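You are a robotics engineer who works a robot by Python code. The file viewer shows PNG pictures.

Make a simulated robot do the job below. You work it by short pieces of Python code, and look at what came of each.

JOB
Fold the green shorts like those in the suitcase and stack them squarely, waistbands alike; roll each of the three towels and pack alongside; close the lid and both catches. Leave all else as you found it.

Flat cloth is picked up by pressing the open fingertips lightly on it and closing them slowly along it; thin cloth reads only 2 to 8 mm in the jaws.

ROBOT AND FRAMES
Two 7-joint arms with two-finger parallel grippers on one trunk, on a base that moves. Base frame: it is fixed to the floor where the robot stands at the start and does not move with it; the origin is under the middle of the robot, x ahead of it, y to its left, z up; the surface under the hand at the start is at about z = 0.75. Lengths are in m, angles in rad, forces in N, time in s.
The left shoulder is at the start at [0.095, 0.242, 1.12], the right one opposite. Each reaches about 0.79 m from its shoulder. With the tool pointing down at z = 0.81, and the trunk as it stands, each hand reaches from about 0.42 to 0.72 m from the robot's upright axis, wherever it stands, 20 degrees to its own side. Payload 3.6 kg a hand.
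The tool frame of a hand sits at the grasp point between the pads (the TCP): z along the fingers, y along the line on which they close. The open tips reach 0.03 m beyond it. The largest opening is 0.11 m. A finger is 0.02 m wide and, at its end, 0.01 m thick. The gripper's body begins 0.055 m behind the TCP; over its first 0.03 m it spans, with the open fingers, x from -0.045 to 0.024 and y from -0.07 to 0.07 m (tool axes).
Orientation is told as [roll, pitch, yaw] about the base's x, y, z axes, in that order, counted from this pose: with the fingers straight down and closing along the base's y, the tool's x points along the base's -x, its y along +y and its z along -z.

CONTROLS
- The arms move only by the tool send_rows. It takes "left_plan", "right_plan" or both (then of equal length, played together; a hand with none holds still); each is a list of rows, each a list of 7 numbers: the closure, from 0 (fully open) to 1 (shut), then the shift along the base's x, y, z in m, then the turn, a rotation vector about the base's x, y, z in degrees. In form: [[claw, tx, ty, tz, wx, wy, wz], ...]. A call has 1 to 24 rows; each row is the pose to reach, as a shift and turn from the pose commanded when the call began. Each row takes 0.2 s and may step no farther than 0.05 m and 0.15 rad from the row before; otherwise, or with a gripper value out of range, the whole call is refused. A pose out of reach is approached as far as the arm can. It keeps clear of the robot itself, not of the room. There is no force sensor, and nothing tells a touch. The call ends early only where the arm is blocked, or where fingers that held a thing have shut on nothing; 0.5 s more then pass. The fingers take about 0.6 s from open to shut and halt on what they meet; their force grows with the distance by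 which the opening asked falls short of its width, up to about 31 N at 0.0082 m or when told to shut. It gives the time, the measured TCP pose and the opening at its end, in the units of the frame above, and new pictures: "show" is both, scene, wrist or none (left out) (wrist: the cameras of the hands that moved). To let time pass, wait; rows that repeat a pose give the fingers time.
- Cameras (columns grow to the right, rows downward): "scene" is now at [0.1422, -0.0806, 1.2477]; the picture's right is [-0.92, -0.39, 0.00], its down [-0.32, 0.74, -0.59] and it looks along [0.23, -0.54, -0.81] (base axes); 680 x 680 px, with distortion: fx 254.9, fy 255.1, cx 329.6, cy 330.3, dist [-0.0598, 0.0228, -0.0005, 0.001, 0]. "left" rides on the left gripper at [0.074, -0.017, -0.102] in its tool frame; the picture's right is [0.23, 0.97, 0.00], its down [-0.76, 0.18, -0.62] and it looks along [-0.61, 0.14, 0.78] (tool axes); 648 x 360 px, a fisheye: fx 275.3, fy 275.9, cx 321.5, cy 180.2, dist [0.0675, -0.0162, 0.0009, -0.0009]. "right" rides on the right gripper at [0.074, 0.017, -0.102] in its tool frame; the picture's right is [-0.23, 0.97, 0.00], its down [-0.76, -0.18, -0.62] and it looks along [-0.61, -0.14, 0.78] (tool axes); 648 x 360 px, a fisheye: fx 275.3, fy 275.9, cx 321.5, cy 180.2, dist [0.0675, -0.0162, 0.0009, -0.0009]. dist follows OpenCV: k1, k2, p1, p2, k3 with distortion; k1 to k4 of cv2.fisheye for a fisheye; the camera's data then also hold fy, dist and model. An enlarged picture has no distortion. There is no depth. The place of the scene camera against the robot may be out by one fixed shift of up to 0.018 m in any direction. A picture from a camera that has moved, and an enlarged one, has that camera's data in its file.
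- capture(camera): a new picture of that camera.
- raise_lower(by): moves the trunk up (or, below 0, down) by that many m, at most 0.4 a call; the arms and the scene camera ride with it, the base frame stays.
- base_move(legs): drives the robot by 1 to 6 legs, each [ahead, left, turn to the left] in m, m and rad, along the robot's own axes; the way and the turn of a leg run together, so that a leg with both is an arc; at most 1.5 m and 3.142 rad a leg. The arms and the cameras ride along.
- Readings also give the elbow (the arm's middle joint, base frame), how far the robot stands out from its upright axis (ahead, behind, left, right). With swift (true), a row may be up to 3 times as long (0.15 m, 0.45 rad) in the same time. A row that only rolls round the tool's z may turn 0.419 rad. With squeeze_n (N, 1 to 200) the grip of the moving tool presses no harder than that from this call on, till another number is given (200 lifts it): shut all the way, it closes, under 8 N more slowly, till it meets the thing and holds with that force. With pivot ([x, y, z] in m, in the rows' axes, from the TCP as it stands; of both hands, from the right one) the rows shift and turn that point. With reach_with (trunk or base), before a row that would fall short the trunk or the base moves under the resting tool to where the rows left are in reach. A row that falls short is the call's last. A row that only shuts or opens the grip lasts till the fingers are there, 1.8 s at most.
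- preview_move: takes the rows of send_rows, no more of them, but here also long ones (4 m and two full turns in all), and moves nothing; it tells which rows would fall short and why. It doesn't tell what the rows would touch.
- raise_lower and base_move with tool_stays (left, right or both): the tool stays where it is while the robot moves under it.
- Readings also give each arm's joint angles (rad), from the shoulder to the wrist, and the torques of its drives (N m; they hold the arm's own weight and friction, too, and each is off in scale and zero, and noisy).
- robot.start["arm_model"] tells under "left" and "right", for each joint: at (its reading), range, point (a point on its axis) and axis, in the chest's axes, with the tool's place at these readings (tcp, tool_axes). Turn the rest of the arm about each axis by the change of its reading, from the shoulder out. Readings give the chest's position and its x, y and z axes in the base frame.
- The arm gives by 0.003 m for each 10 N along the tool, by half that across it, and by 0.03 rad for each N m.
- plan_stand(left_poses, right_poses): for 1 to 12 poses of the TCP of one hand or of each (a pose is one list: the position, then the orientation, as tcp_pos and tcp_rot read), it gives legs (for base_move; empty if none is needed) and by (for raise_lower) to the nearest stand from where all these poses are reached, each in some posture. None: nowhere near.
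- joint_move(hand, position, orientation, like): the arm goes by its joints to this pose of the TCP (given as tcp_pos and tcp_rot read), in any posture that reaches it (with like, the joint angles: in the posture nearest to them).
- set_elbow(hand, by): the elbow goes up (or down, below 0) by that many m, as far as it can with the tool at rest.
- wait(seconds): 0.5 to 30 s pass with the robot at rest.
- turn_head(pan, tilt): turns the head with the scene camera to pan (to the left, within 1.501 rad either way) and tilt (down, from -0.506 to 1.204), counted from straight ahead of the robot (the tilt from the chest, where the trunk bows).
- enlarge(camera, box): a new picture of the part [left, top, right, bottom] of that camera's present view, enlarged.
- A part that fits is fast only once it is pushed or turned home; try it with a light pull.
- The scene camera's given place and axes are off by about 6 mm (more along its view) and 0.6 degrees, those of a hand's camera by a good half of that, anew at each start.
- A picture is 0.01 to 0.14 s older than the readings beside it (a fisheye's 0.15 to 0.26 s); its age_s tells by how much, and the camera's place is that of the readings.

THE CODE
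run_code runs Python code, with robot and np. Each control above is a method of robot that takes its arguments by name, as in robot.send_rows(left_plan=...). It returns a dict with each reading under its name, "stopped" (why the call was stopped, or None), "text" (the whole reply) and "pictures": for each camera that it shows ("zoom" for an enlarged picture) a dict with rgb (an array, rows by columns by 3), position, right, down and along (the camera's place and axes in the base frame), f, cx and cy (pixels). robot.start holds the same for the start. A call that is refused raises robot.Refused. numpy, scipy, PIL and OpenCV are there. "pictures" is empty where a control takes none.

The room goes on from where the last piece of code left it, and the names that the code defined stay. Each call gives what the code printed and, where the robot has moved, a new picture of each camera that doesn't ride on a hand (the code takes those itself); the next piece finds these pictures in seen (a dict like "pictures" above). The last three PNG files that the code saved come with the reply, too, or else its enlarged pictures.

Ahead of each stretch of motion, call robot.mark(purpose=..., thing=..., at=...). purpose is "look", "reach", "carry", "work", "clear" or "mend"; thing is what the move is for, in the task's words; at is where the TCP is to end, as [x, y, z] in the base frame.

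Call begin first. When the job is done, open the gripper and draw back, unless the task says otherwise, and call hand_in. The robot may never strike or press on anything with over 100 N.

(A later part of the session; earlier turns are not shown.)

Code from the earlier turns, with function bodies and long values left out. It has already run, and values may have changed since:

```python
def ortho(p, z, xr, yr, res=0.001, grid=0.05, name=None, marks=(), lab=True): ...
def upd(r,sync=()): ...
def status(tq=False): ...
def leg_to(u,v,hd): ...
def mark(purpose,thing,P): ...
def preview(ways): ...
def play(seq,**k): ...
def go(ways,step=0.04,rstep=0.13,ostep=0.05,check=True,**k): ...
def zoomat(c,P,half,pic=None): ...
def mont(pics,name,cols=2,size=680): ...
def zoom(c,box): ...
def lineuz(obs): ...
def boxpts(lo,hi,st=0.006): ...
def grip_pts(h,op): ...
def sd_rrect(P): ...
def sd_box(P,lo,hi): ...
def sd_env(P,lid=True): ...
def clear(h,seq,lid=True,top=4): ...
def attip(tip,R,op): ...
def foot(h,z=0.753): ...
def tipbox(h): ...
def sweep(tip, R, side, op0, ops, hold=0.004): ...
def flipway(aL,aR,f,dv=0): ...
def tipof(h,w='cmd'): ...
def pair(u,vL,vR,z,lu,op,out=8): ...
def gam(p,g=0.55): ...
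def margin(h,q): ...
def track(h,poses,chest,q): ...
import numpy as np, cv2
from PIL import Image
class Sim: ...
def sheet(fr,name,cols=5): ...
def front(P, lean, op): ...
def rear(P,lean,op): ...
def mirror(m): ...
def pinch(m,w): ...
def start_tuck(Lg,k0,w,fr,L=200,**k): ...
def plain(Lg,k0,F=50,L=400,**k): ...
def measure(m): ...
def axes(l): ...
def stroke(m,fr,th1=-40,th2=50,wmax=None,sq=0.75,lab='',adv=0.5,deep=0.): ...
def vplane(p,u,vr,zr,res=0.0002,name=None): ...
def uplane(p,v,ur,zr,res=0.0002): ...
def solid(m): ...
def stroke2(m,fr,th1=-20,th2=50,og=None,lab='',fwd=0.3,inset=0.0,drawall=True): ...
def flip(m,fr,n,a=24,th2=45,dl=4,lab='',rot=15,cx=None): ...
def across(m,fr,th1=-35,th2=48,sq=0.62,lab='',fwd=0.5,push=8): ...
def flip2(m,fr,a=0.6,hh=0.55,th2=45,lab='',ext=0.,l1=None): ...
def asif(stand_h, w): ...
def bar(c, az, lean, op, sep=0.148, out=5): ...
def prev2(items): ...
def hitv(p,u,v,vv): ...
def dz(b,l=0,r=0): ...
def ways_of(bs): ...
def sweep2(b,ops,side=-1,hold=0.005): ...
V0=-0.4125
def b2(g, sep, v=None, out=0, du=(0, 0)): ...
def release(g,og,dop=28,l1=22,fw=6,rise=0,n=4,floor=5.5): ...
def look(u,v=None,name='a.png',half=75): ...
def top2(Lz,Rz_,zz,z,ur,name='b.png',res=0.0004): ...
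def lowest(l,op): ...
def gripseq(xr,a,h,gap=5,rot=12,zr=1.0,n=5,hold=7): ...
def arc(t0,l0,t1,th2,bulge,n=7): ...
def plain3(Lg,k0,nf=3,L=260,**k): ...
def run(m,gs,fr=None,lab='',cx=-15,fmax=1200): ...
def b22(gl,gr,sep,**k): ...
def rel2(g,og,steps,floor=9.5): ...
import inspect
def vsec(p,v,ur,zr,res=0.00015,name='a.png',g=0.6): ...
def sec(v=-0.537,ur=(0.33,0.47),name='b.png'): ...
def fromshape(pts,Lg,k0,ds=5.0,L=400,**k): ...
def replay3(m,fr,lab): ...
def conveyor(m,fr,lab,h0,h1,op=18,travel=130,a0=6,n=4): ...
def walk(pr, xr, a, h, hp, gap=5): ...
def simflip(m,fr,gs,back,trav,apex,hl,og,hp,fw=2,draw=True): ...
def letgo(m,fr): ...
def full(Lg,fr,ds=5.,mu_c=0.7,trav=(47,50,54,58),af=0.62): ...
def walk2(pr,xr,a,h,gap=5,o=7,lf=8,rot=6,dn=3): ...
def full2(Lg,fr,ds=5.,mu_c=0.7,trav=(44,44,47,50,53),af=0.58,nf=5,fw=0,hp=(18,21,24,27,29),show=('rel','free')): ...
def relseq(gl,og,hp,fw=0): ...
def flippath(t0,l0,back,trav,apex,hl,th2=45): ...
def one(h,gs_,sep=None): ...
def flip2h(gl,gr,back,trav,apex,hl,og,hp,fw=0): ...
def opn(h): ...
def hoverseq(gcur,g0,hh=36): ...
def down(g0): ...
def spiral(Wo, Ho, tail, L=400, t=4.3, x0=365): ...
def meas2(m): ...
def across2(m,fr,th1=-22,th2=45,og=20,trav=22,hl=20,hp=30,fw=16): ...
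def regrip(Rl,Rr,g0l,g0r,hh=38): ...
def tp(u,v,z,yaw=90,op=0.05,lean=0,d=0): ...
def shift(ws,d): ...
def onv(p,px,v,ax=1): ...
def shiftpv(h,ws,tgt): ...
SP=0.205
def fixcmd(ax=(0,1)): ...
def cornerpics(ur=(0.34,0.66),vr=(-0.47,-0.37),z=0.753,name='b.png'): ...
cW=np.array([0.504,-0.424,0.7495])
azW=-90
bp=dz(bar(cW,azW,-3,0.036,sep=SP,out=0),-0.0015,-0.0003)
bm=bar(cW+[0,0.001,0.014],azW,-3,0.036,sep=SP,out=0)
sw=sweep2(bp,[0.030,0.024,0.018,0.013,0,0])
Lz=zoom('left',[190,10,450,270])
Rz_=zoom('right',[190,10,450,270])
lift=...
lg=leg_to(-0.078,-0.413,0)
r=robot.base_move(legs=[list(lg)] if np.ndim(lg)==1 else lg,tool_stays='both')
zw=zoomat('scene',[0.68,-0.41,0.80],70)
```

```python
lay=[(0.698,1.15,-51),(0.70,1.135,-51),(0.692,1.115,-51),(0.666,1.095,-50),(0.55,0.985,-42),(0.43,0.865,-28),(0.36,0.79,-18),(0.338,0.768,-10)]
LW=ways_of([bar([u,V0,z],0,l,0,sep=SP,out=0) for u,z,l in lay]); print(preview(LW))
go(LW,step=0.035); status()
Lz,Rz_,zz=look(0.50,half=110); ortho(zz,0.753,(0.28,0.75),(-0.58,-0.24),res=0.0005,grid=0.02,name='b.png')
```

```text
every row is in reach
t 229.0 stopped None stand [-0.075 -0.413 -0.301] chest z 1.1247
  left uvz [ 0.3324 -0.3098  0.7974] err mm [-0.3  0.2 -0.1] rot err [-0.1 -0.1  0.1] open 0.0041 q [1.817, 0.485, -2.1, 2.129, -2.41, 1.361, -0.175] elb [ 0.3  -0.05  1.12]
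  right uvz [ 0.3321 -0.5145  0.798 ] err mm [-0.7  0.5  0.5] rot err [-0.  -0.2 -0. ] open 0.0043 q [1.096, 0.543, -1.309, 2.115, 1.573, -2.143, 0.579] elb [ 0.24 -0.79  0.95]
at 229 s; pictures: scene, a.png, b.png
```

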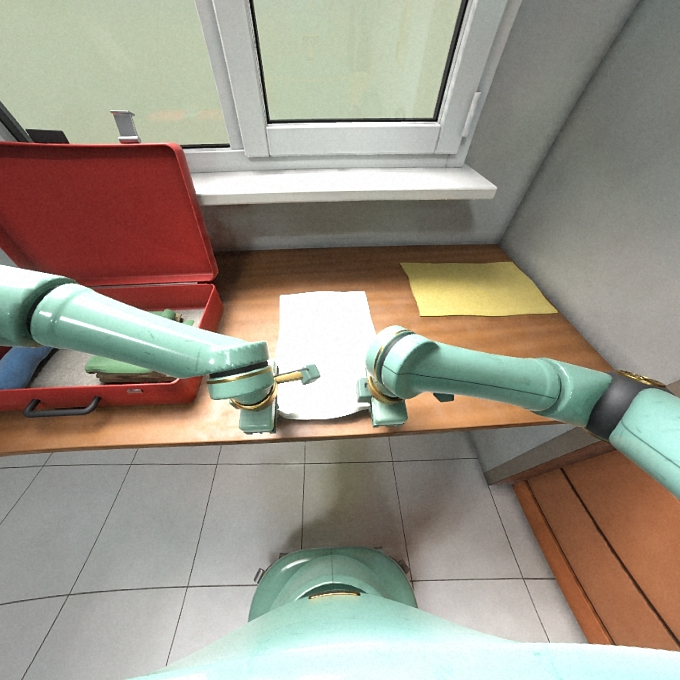

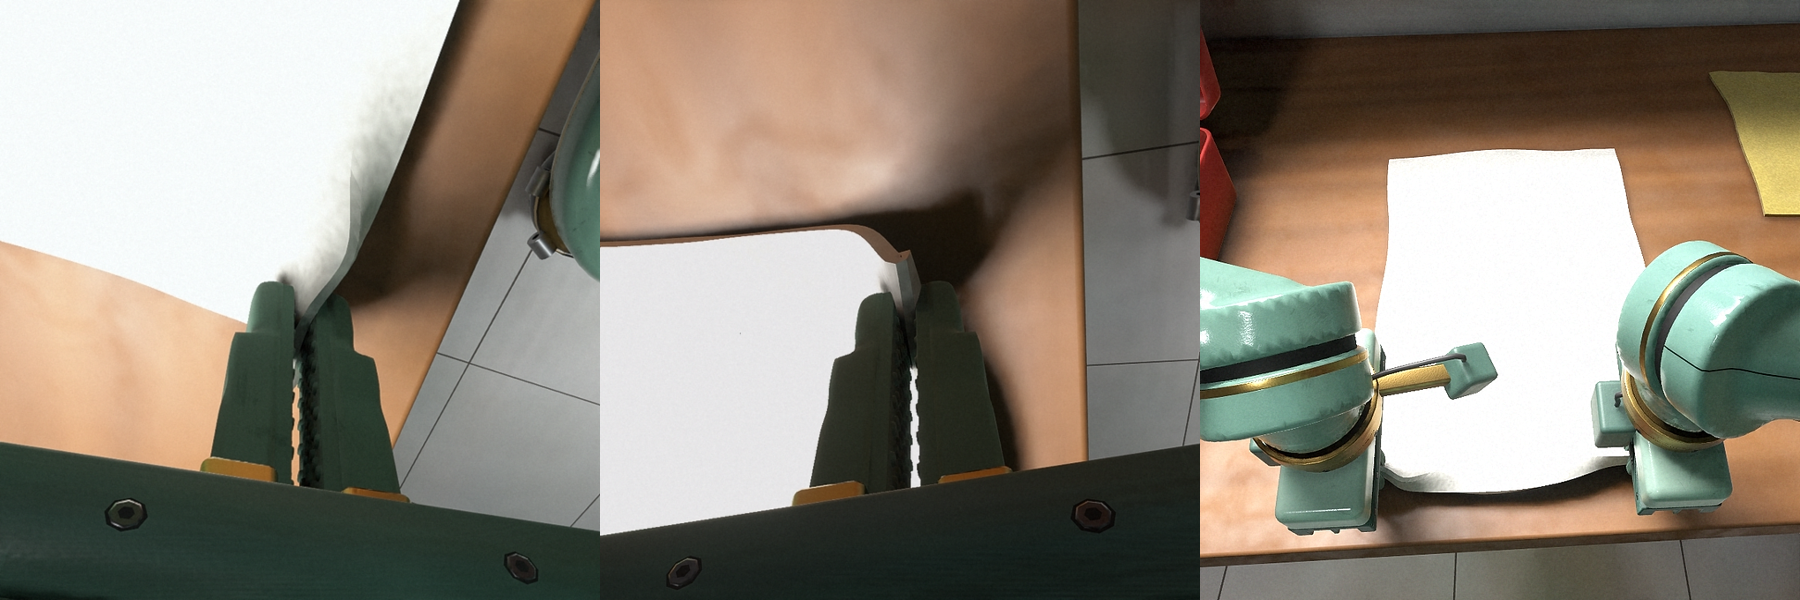

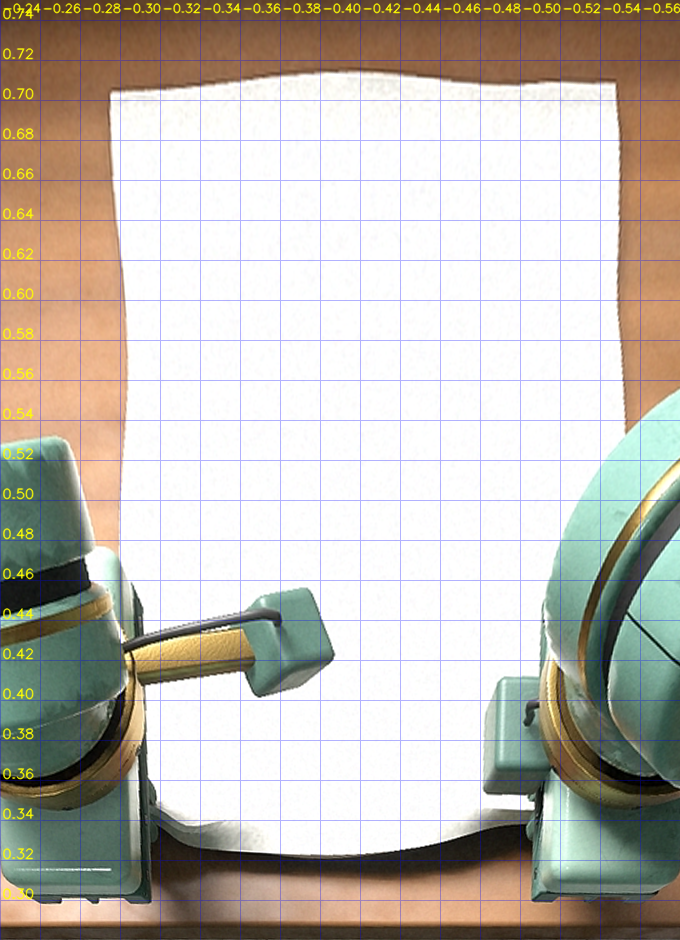

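```python
P=[np.array(g,float) for g in[(337,26,-3,0),(338,34,5,0),(343,39,13,0),(352,39,21,0),(362,34,29,0),(372,27,37,0),(379,21,43,0),(383,17.5,46,0)]]
seps=np.linspace(0.206,0.210,len(P)); seps[3:]=0.210
W_=ways_of([b2(g,s) for g,s in zip(P,seps)]); print(preview(W_))
mark('work','white towel',b2(P[-1],0.21)[1][0])
play(W_); status()
Lz,Rz_,zz=look(0.38); top2(Lz,Rz_,zz,0.76,(0.32,0.44))
```

```text
every row is in reach
t 231.2 stopped None stand [-0.075 -0.413 -0.301] chest z 1.1242
  left uvz [ 0.4046 -0.3079  0.7868] err mm [-0.  -0.4 -0.5] rot err [ 0.  -0.1  0.2] open 0.0041 q [1.628, 0.073, -2.171, 0.768, -1.487, 2.121, -1.744] elb [ 0.32 -0.18  1.06]
  right uvz [ 0.4046 -0.5175  0.7891] err mm [0.  0.  0.8] rot err [-0.  -0.2 -0. ] open 0.0041 q [1.384, 0.11, -1.466, 0.747, 2.784, -2.569, 0.157] elb [ 0.3  -0.66  1.  ]
at 231 s; pictures: scene, a.png, b.png
```

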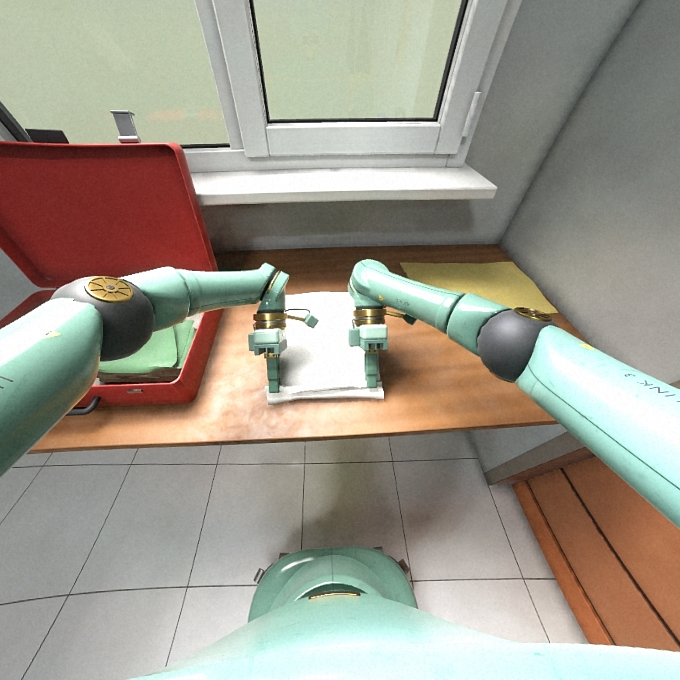

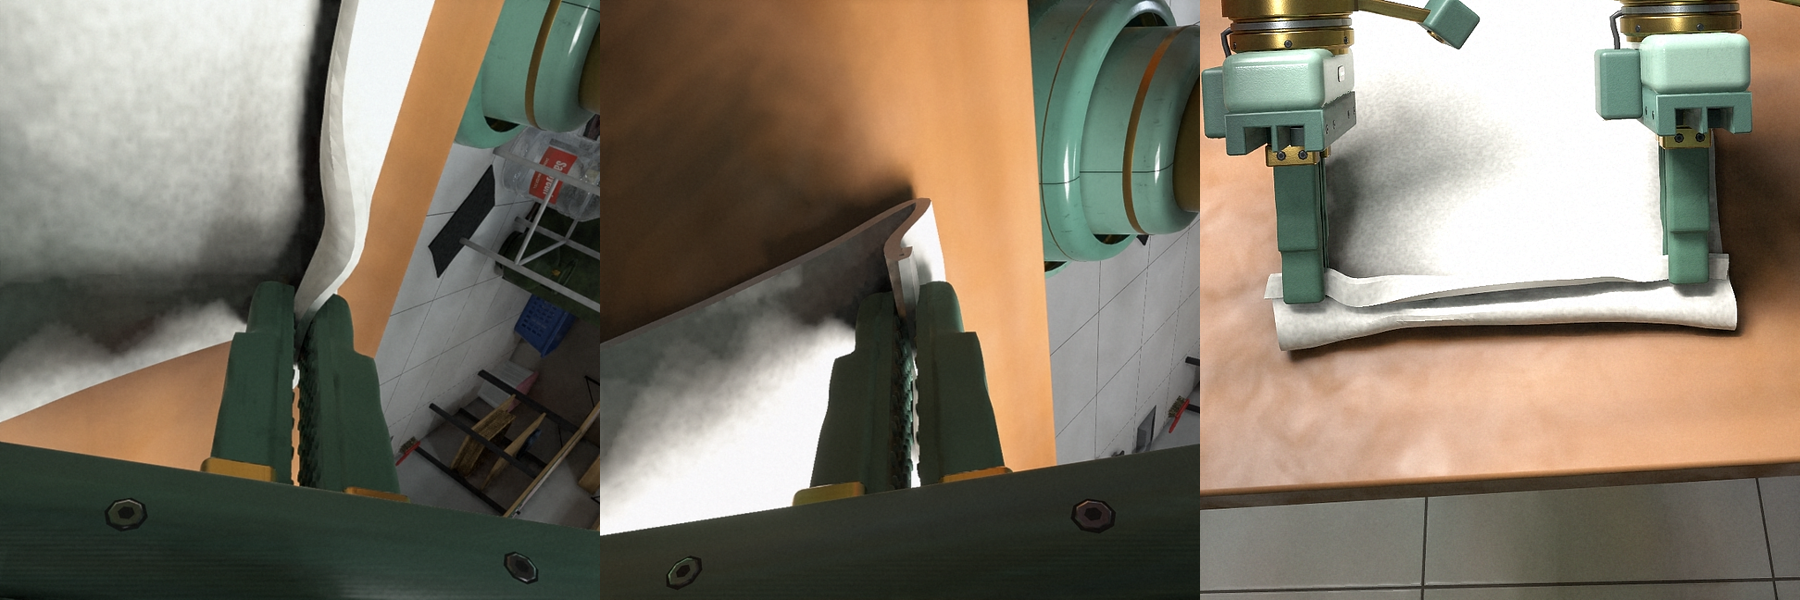

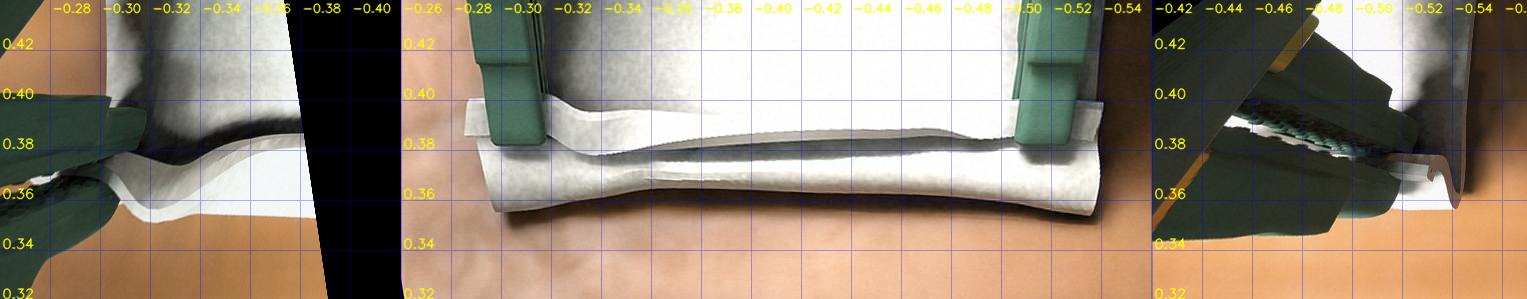

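```python
R_=rel2(P[-1],4,[(2,1,38,0),(5,2,30,14),(9,1,22,24),(13,-2,13.5,34),(16,-6.5,5,40)]); print(np.round(R_,1))
W_=ways_of([b2(g,0.21) for g in R_]); print(preview(W_))
play(W_); status()
Lz,Rz_,zz=look(0.38); top2(Lz,Rz_,zz,0.76,(0.32,0.44))
```

```text
[[383.6  19.9  38.    0. ]
 [392.7  18.   30.   14. ]
 [401.7  17.7  22.   24. ]
 [411.1  15.8  13.5  34. ]
 [417.5  12.1   5.   40. ]]
every row is in reach
t 232.7 stopped None stand [-0.075 -0.413 -0.301] chest z 1.1247
  left uvz [ 0.4205 -0.3075  0.7914] err mm [0.4 0.  0.4] rot err [ 0.1 -0.1  0.1] open 0.0396 q [1.796, 0.391, -2.047, 1.583, -1.854, 1.339, -0.794] elb [ 0.31 -0.08  1.11]
  right uvz [ 0.4201 -0.5173  0.7927] err mm [-0.   0.2  0.7] rot err [ 0.2 -0.1 -0. ] open 0.0401 q [1.218, 0.403, -1.222, 1.571, 1.85, -2.107, 0.208] elb [ 0.27 -0.76  0.97]
at 233 s; pictures: scene, a.png, b.png
```

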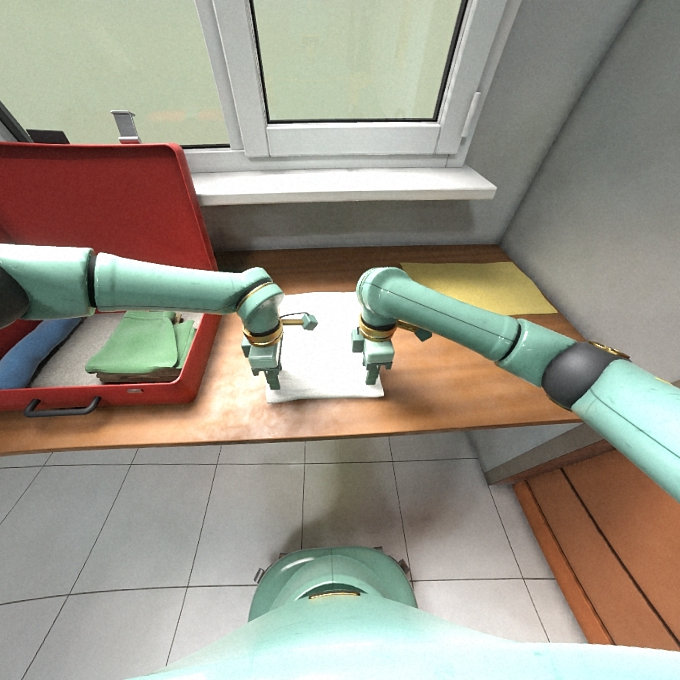

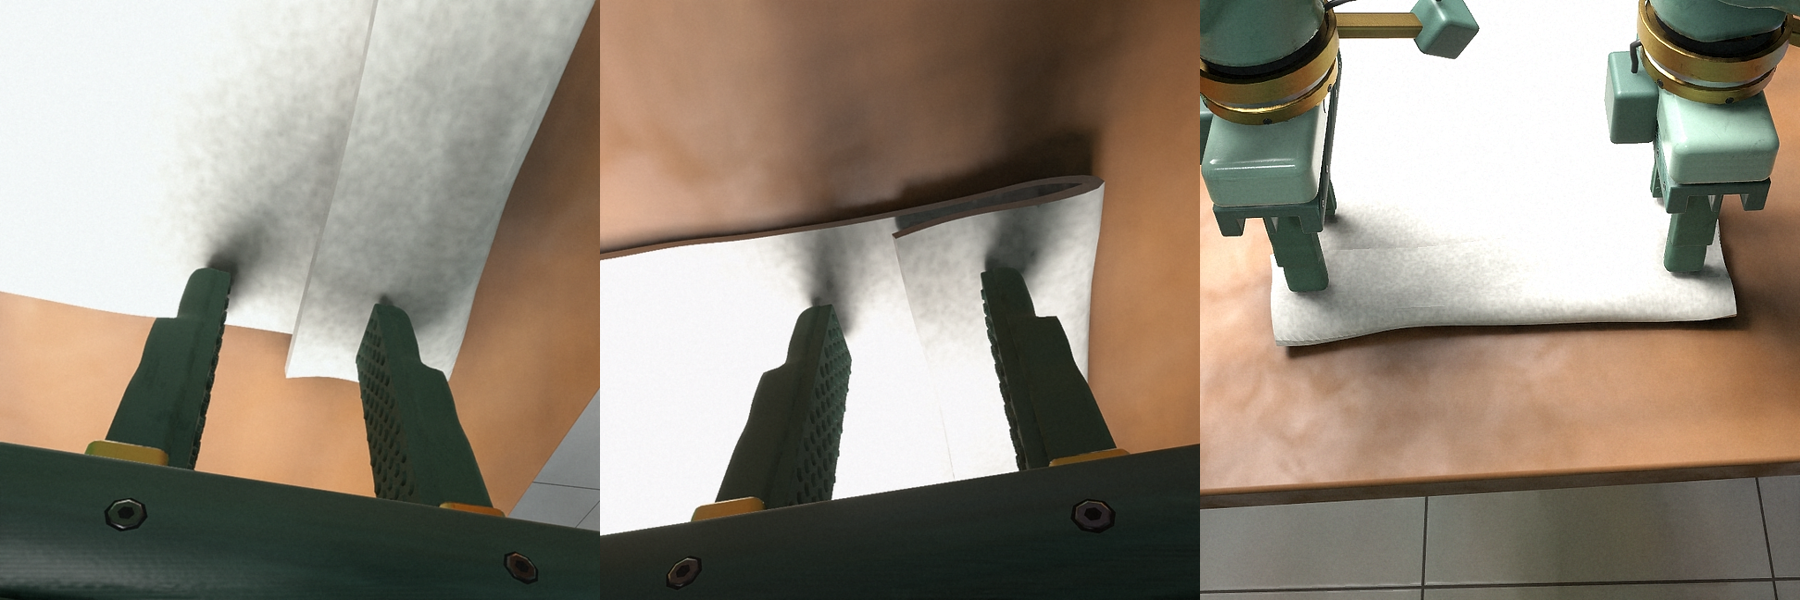

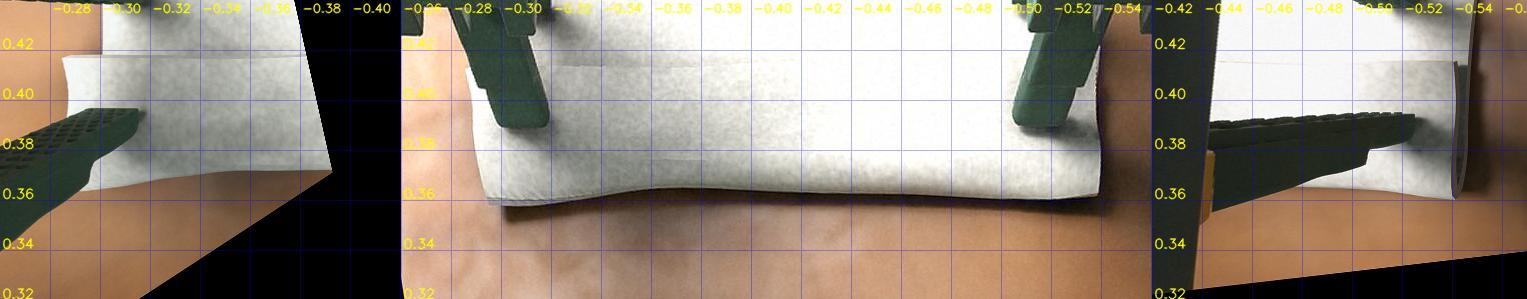

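```python
V0=-0.417; SEP=0.18
def lerp_side(h,gs_,v0,v1):
    i=0 if h=='left' else 1; out=[]
    for k,g in enumerate(gs_):
        w=b2(g,SEP)[i]; f=min(1,k/max(1,len(gs_)-1)); P_=w[0].copy(); P_[1]=v0+(v1-v0)*f; out.append((P_,w[1],w[2]))
    return {h:out}
g0r,gsr=gripseq(361,34,4.0,gap=5,rot=10,n=6); g0l,gsl=gripseq(363,34,4.0,gap=5,rot=10,n=6)
hr=hoverseq(R_[-1],g0r,32)
mark('work','white towel',b2(g0r,SEP)[1][0])
play(lerp_side('right',hr,-0.5175,V0-SEP/2)); status()
Lz,Rz_,zz=look(0.38); top2(Lz,Rz_,zz,0.76,(0.32,0.44))
```

```text
t 234.6 stopped None stand [-0.075 -0.413 -0.301] chest z 1.1247
  left uvz [ 0.4201 -0.3073  0.7913] err mm [-0.   0.2  0.3] rot err [ 0.  -0.   0.1] open 0.0396 q [1.794, 0.391, -2.047, 1.583, -1.852, 1.339, -0.796] elb [ 0.31 -0.08  1.11]
  right uvz [ 0.3708 -0.5072  0.8135] err mm [ 0.9 -0.2 -0.4] rot err [0.1 0.1 0.1] open 0.0401 q [1.216, 0.489, -1.3, 1.93, 1.731, -2.101, 0.468] elb [ 0.26 -0.78  0.97]
at 235 s; pictures: scene, a.png, b.png
```

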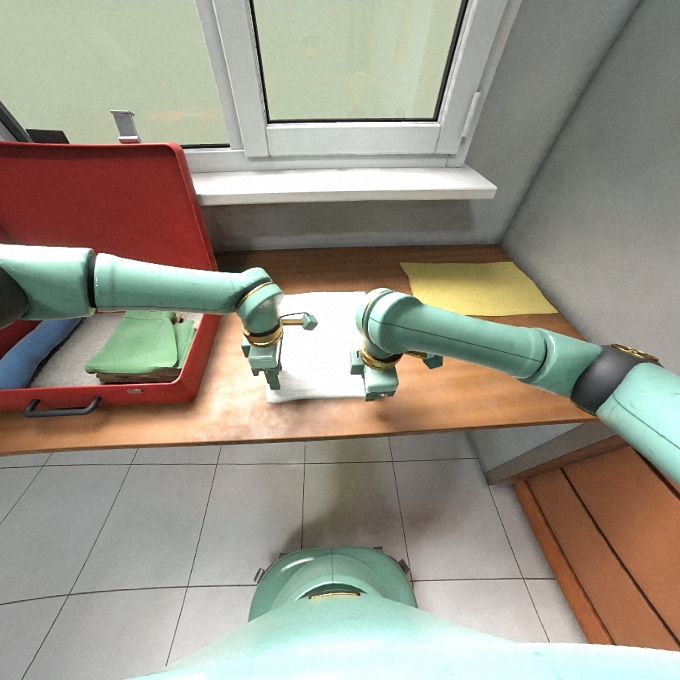

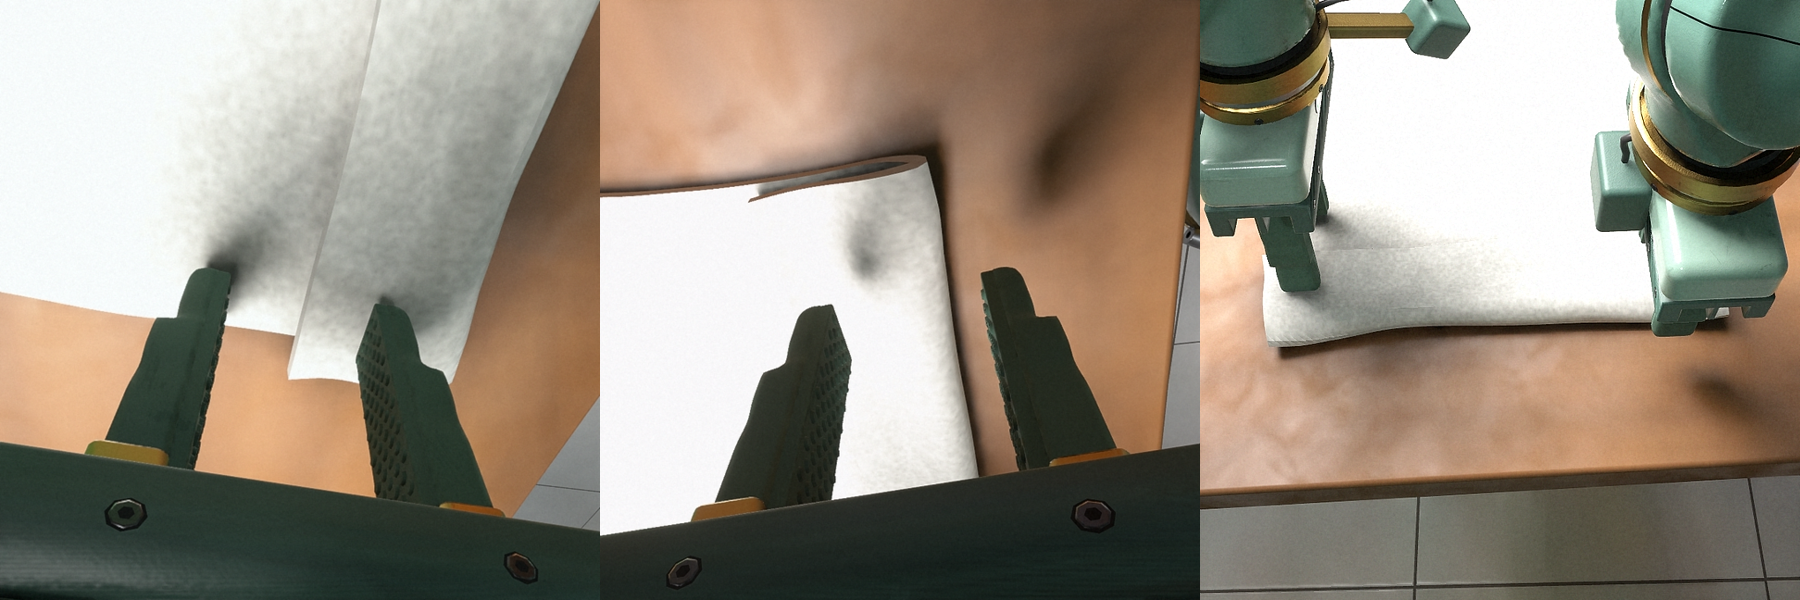

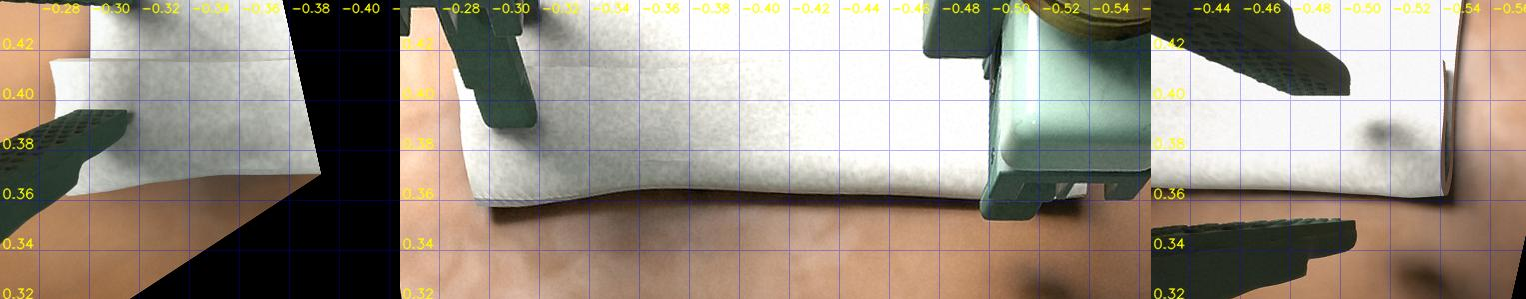

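```python
g0r,gsr=gripseq(362,36,4.0,gap=5,rot=10,n=7); g0l,gsl=gripseq(364,35,3.5,gap=6,rot=10,n=7)
hl_=hoverseq(R_[-1],g0l,32); wl=lerp_side('left',hl_,-0.3075,V0+SEP/2)['left']+one('left',down(g0l)+gsl)['left']
dr=down(g0r); prr=[hr[-1]]*2+dr; prr+=[prr[-1]]*(len(wl)-len(gsr)-len(prr))
W_={'left':wl,**one('right',prr+gsr)}; print(len(wl),preview(W_))
play(W_); status()
Lz,Rz_,zz=look(0.38)
```

```text
15 every row is in reach
t 237.8 stopped None stand [-0.075 -0.413 -0.301] chest z 1.124
  left uvz [ 0.3975 -0.327   0.7855] err mm [-0.8 -0.   1.8] rot err [-0.1 -0.3  0.2] open 0.0085 q [1.78, 0.361, -2.042, 1.637, -1.881, 1.328, -0.695] elb [ 0.32 -0.09  1.11]
  right uvz [ 0.3966 -0.5064  0.788 ] err mm [-0.6  0.6  2.8] rot err [ 0.1 -0.3 -0. ] open 0.0068 q [1.204, 0.408, -1.258, 1.651, 1.84, -2.093, 0.281] elb [ 0.27 -0.76  0.97]
at 238 s; pictures: scene, a.png
```

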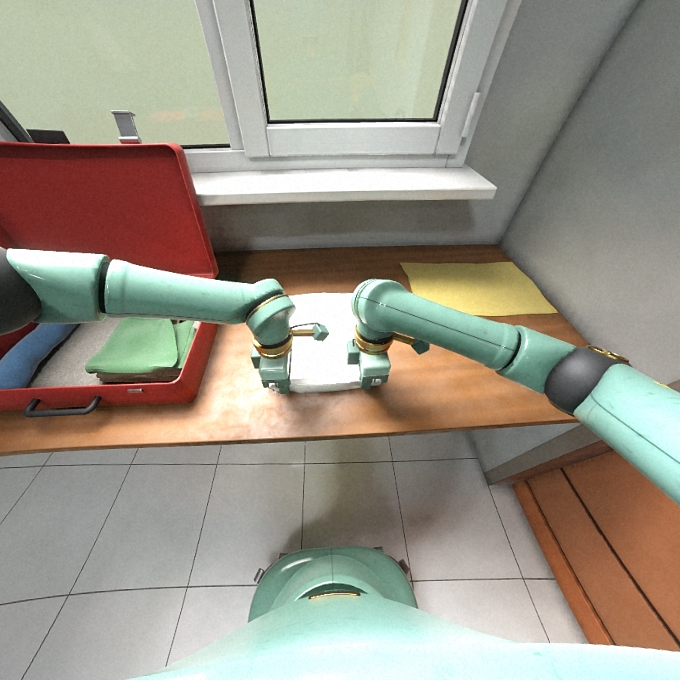

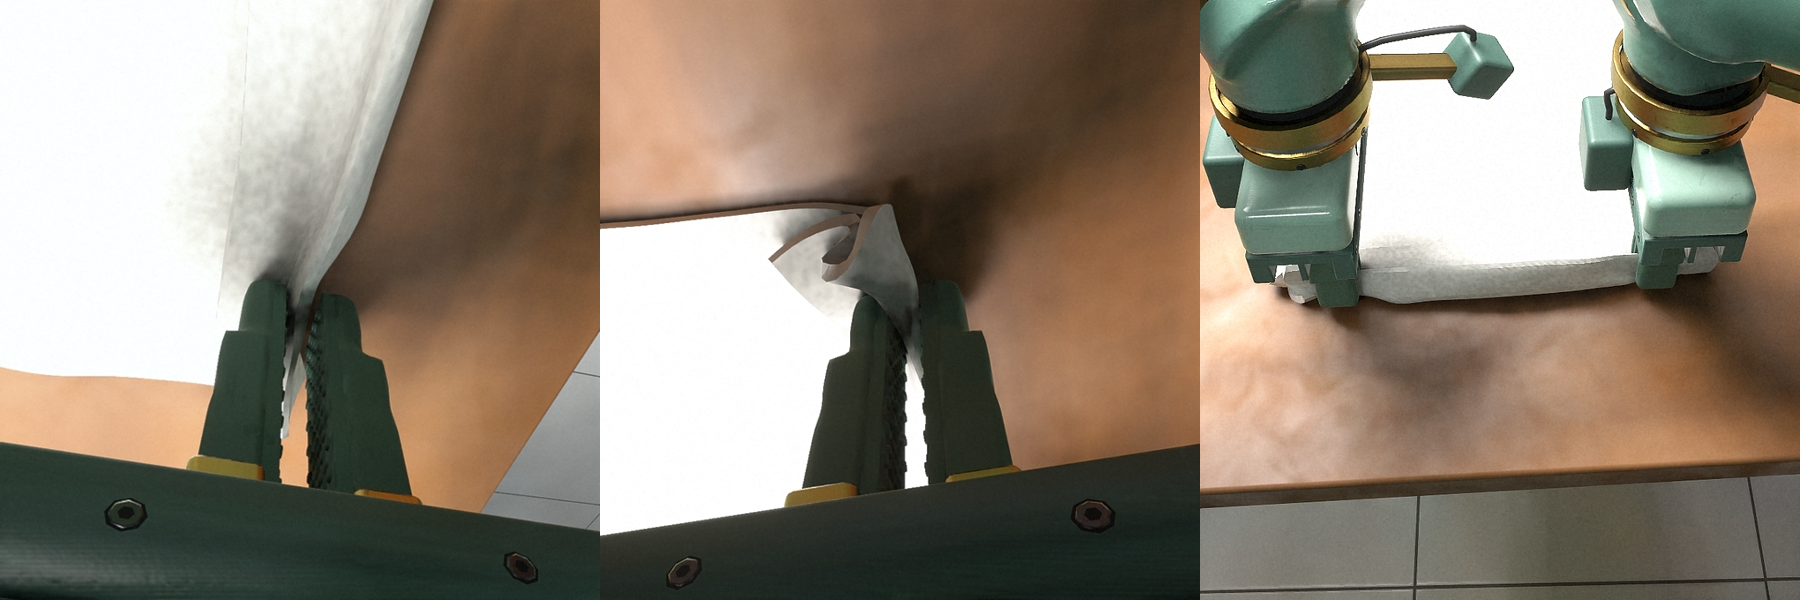

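```python
t0=gsr[-1]; print(t0)
P=[np.array(g,float) for g in[(384,12,8,0),(369,22,13,0),(360,32,19,0),(361,40,26,0),(369,39,33,0),(378,30,39,0),(386,22,43,0),(395,19.5,45,0),(403,19,45,0)]]
W_=ways_of([b2(g,SEP) for g in P]); pv=preview(W_); print(pv); assert 'every' in pv
mark('work','white towel',b2(P[-1],SEP)[1][0])
play(W_); status()
Lz,Rz_,zz=look(0.38)
```

```text
[np.float64(394.51309350245685), np.float64(5.302461695742162), np.float64(4.957548930829087), 0]
every row is in reach
t 240.7 stopped None stand [-0.075 -0.413 -0.301] chest z 1.1242
  left uvz [ 0.424  -0.327   0.7896] err mm [-0.3 -0.   0.4] rot err [ 0.1  0.1 -0. ] open 0.0077 q [1.581, -0.089, -2.262, 0.459, -1.511, 2.285, -1.95] elb [ 0.31 -0.22  1.04]
  right uvz [ 0.4248 -0.5079  0.7893] err mm [ 0.6 -0.9 -0.9] rot err [-0.1 -0.  -0.1] open 0.0049 q [1.415, -0.045, -1.475, 0.438, 2.766, -2.615, 0.037] elb [ 0.3  -0.61  1.01]
at 241 s; pictures: scene, a.png
```

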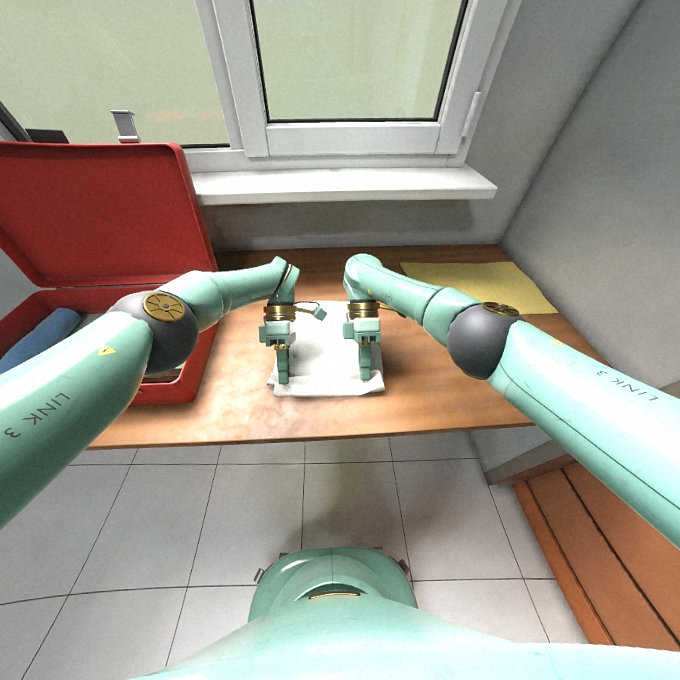

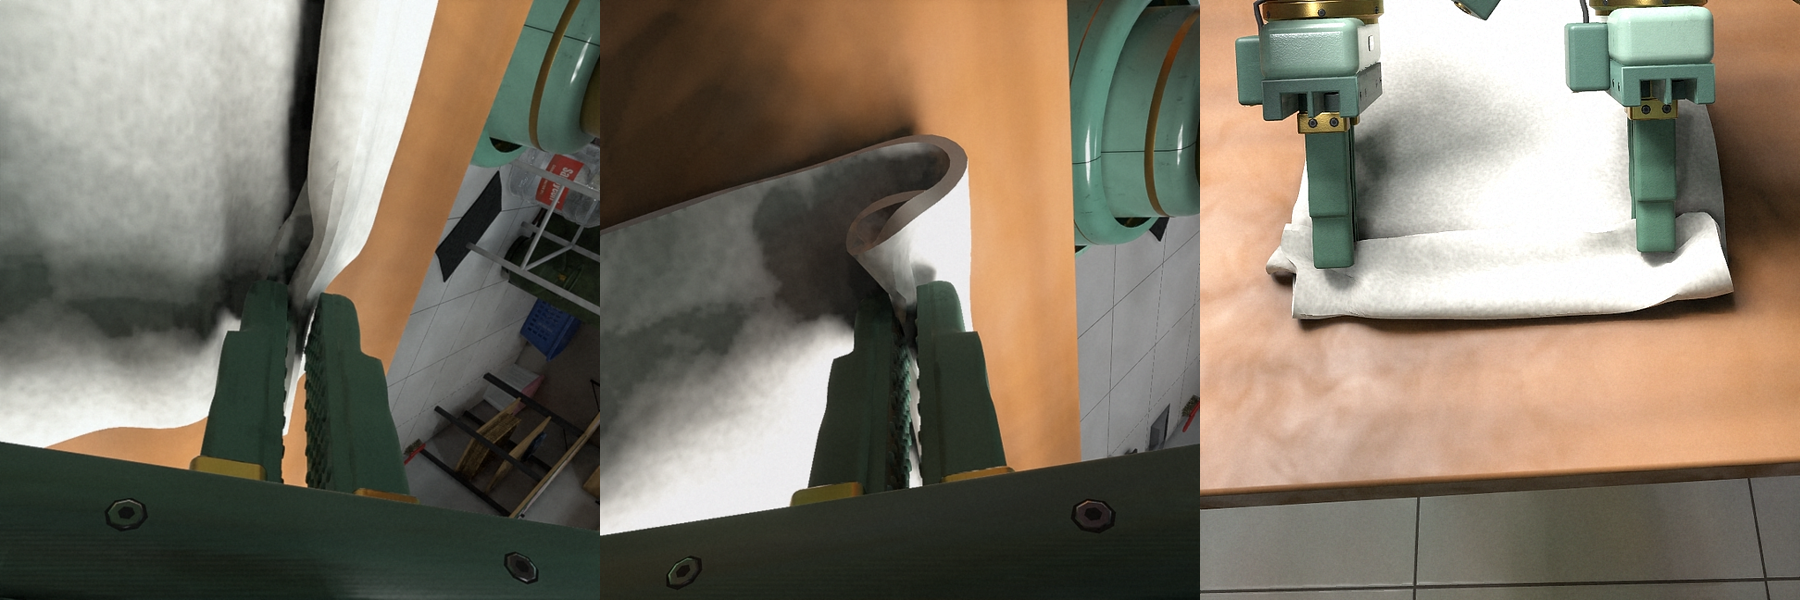

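```python
a=zoomat('scene',[0.40,-0.305,0.765],22); b=zoom('left',[270,60,370,160]); c=zoom('right',[280,50,380,150]); mont([a,b,c],'a.png',cols=3,size=600)
```

```text
at 241 s; pictures: a.png
```

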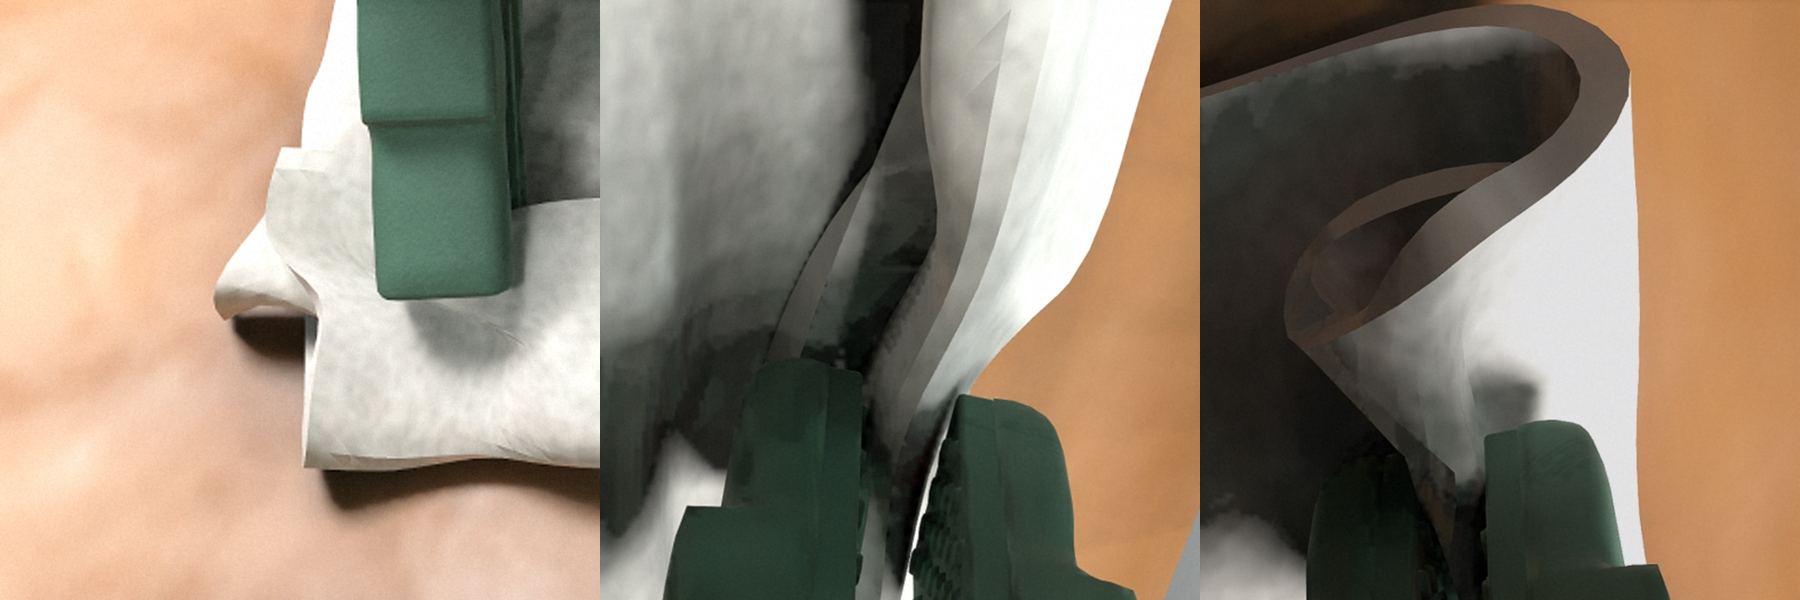

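```python
mark('mend','white towel',b2([402,32,45,0],SEP)[0][0])
play(one('left',[[401,27,45,0],[400,33,45,0]])); status()
a=zoomat('scene',[0.40,-0.305,0.77],22); b=zoom('left',[250,40,390,180]); mont([a,b],'a.png',cols=2,size=700)
```

```text
t 241.5 stopped None stand [-0.075 -0.413 -0.301] chest z 1.1243
  left uvz [ 0.4216 -0.3271  0.8034] err mm [ 0.4 -0.1  0.2] rot err [ 0.1 -0.  -0. ] open 0.0077 q [1.635, -0.035, -2.222, 0.595, -1.492, 2.232, -1.857] elb [ 0.32 -0.21  1.06]
  right uvz [ 0.4249 -0.5078  0.7892] err mm [ 0.7 -0.8 -1. ] rot err [-0.1  0.1 -0.1] open 0.0049 q [1.415, -0.051, -1.477, 0.429, 2.77, -2.62, 0.035] elb [ 0.3  -0.61  1.01]
at 241 s; pictures: scene, a.png
```

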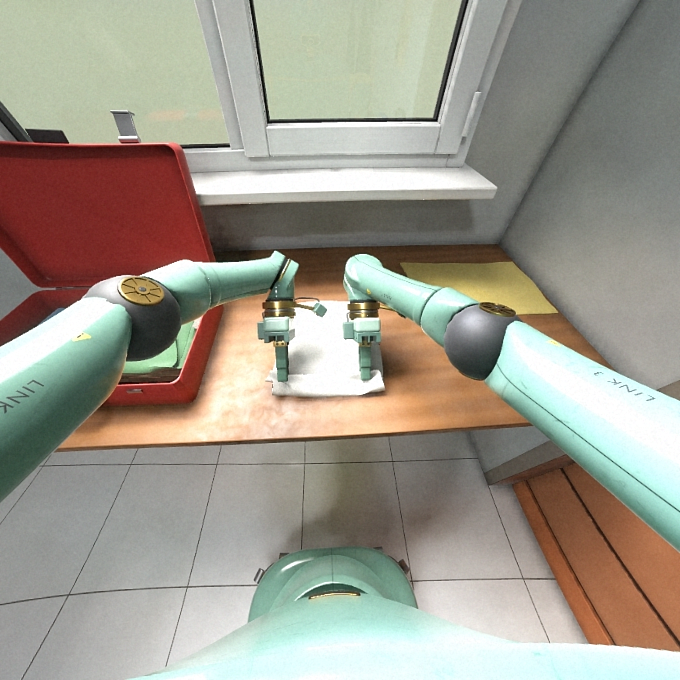

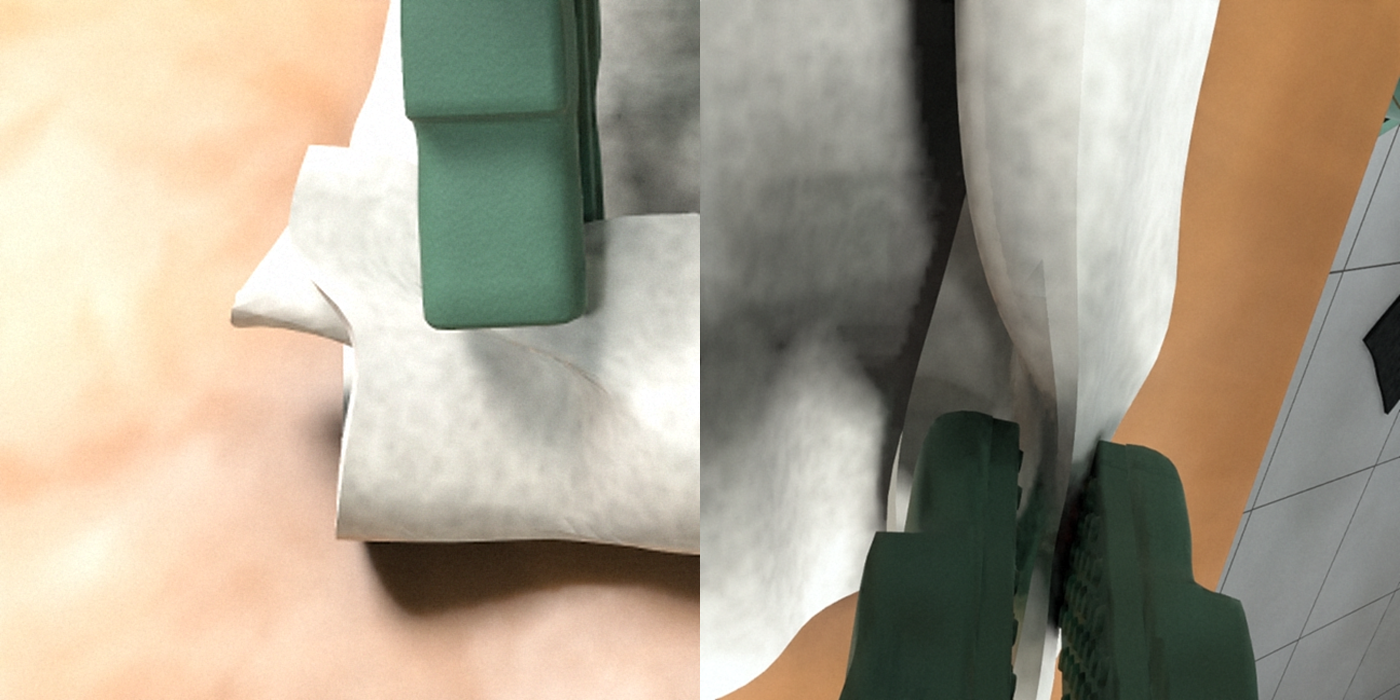

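```python
Rl=rel2([400,33,45,0],7,[(1,-2,37,14),(3,-5,29,22),(6,-10,21,30),(9,-15,12.5,38),(10,-20,4,42)])
Rr,pr=relseq(P[-1],5,15,fw=3)
print(np.round(Rl,1),np.round(Rr,1))
mark('work','white towel',b2(Rr[-1],SEP)[1][0])
play({**one('left',Rl),**one('right',Rr)}); status()
Lz,Rz_,zz=look(0.39); top2(Lz,Rz_,zz,0.76,(0.34,0.46))
a=zoomat('scene',[0.40,-0.305,0.765],22); b=zoom('left',[250,40,390,180]); mont([a,b],'c.png',cols=2,size=600)
```

```text
[[404.1  29.3  37.   14. ]
 [410.1  25.1  29.   22. ]
 [417.5  20.1  21.   30. ]
 [425.1  16.4  12.5  38. ]
 [428.5  14.    4.   42. ]] [[401.8  20.8  37.    0. ]
 [408.6  17.7  29.   14. ]
 [413.8  17.2  21.   23. ]
 [420.7  15.5  12.5  35. ]
 [423.7  13.6   4.   39. ]]
t 242.9 stopped None stand [-0.075 -0.413 -0.301] chest z 1.1249
  left uvz [ 0.431  -0.3275  0.7935] err mm [ 0.4 -0.5  0.6] rot err [ 0.1  0.  -0.1] open 0.0418 q [1.808, 0.316, -2.065, 1.517, -1.813, 1.318, -0.792] elb [ 0.32 -0.1   1.12]
  right uvz [ 0.4253 -0.507   0.7936] err mm [-0.4 -0.   0. ] rot err [ 0.2 -0.4 -0. ] open 0.0392 q [1.286, 0.391, -1.316, 1.548, 1.836, -2.002, 0.183] elb [ 0.28 -0.75  0.99]
at 243 s; pictures: scene, a.png, b.png, c.png
```

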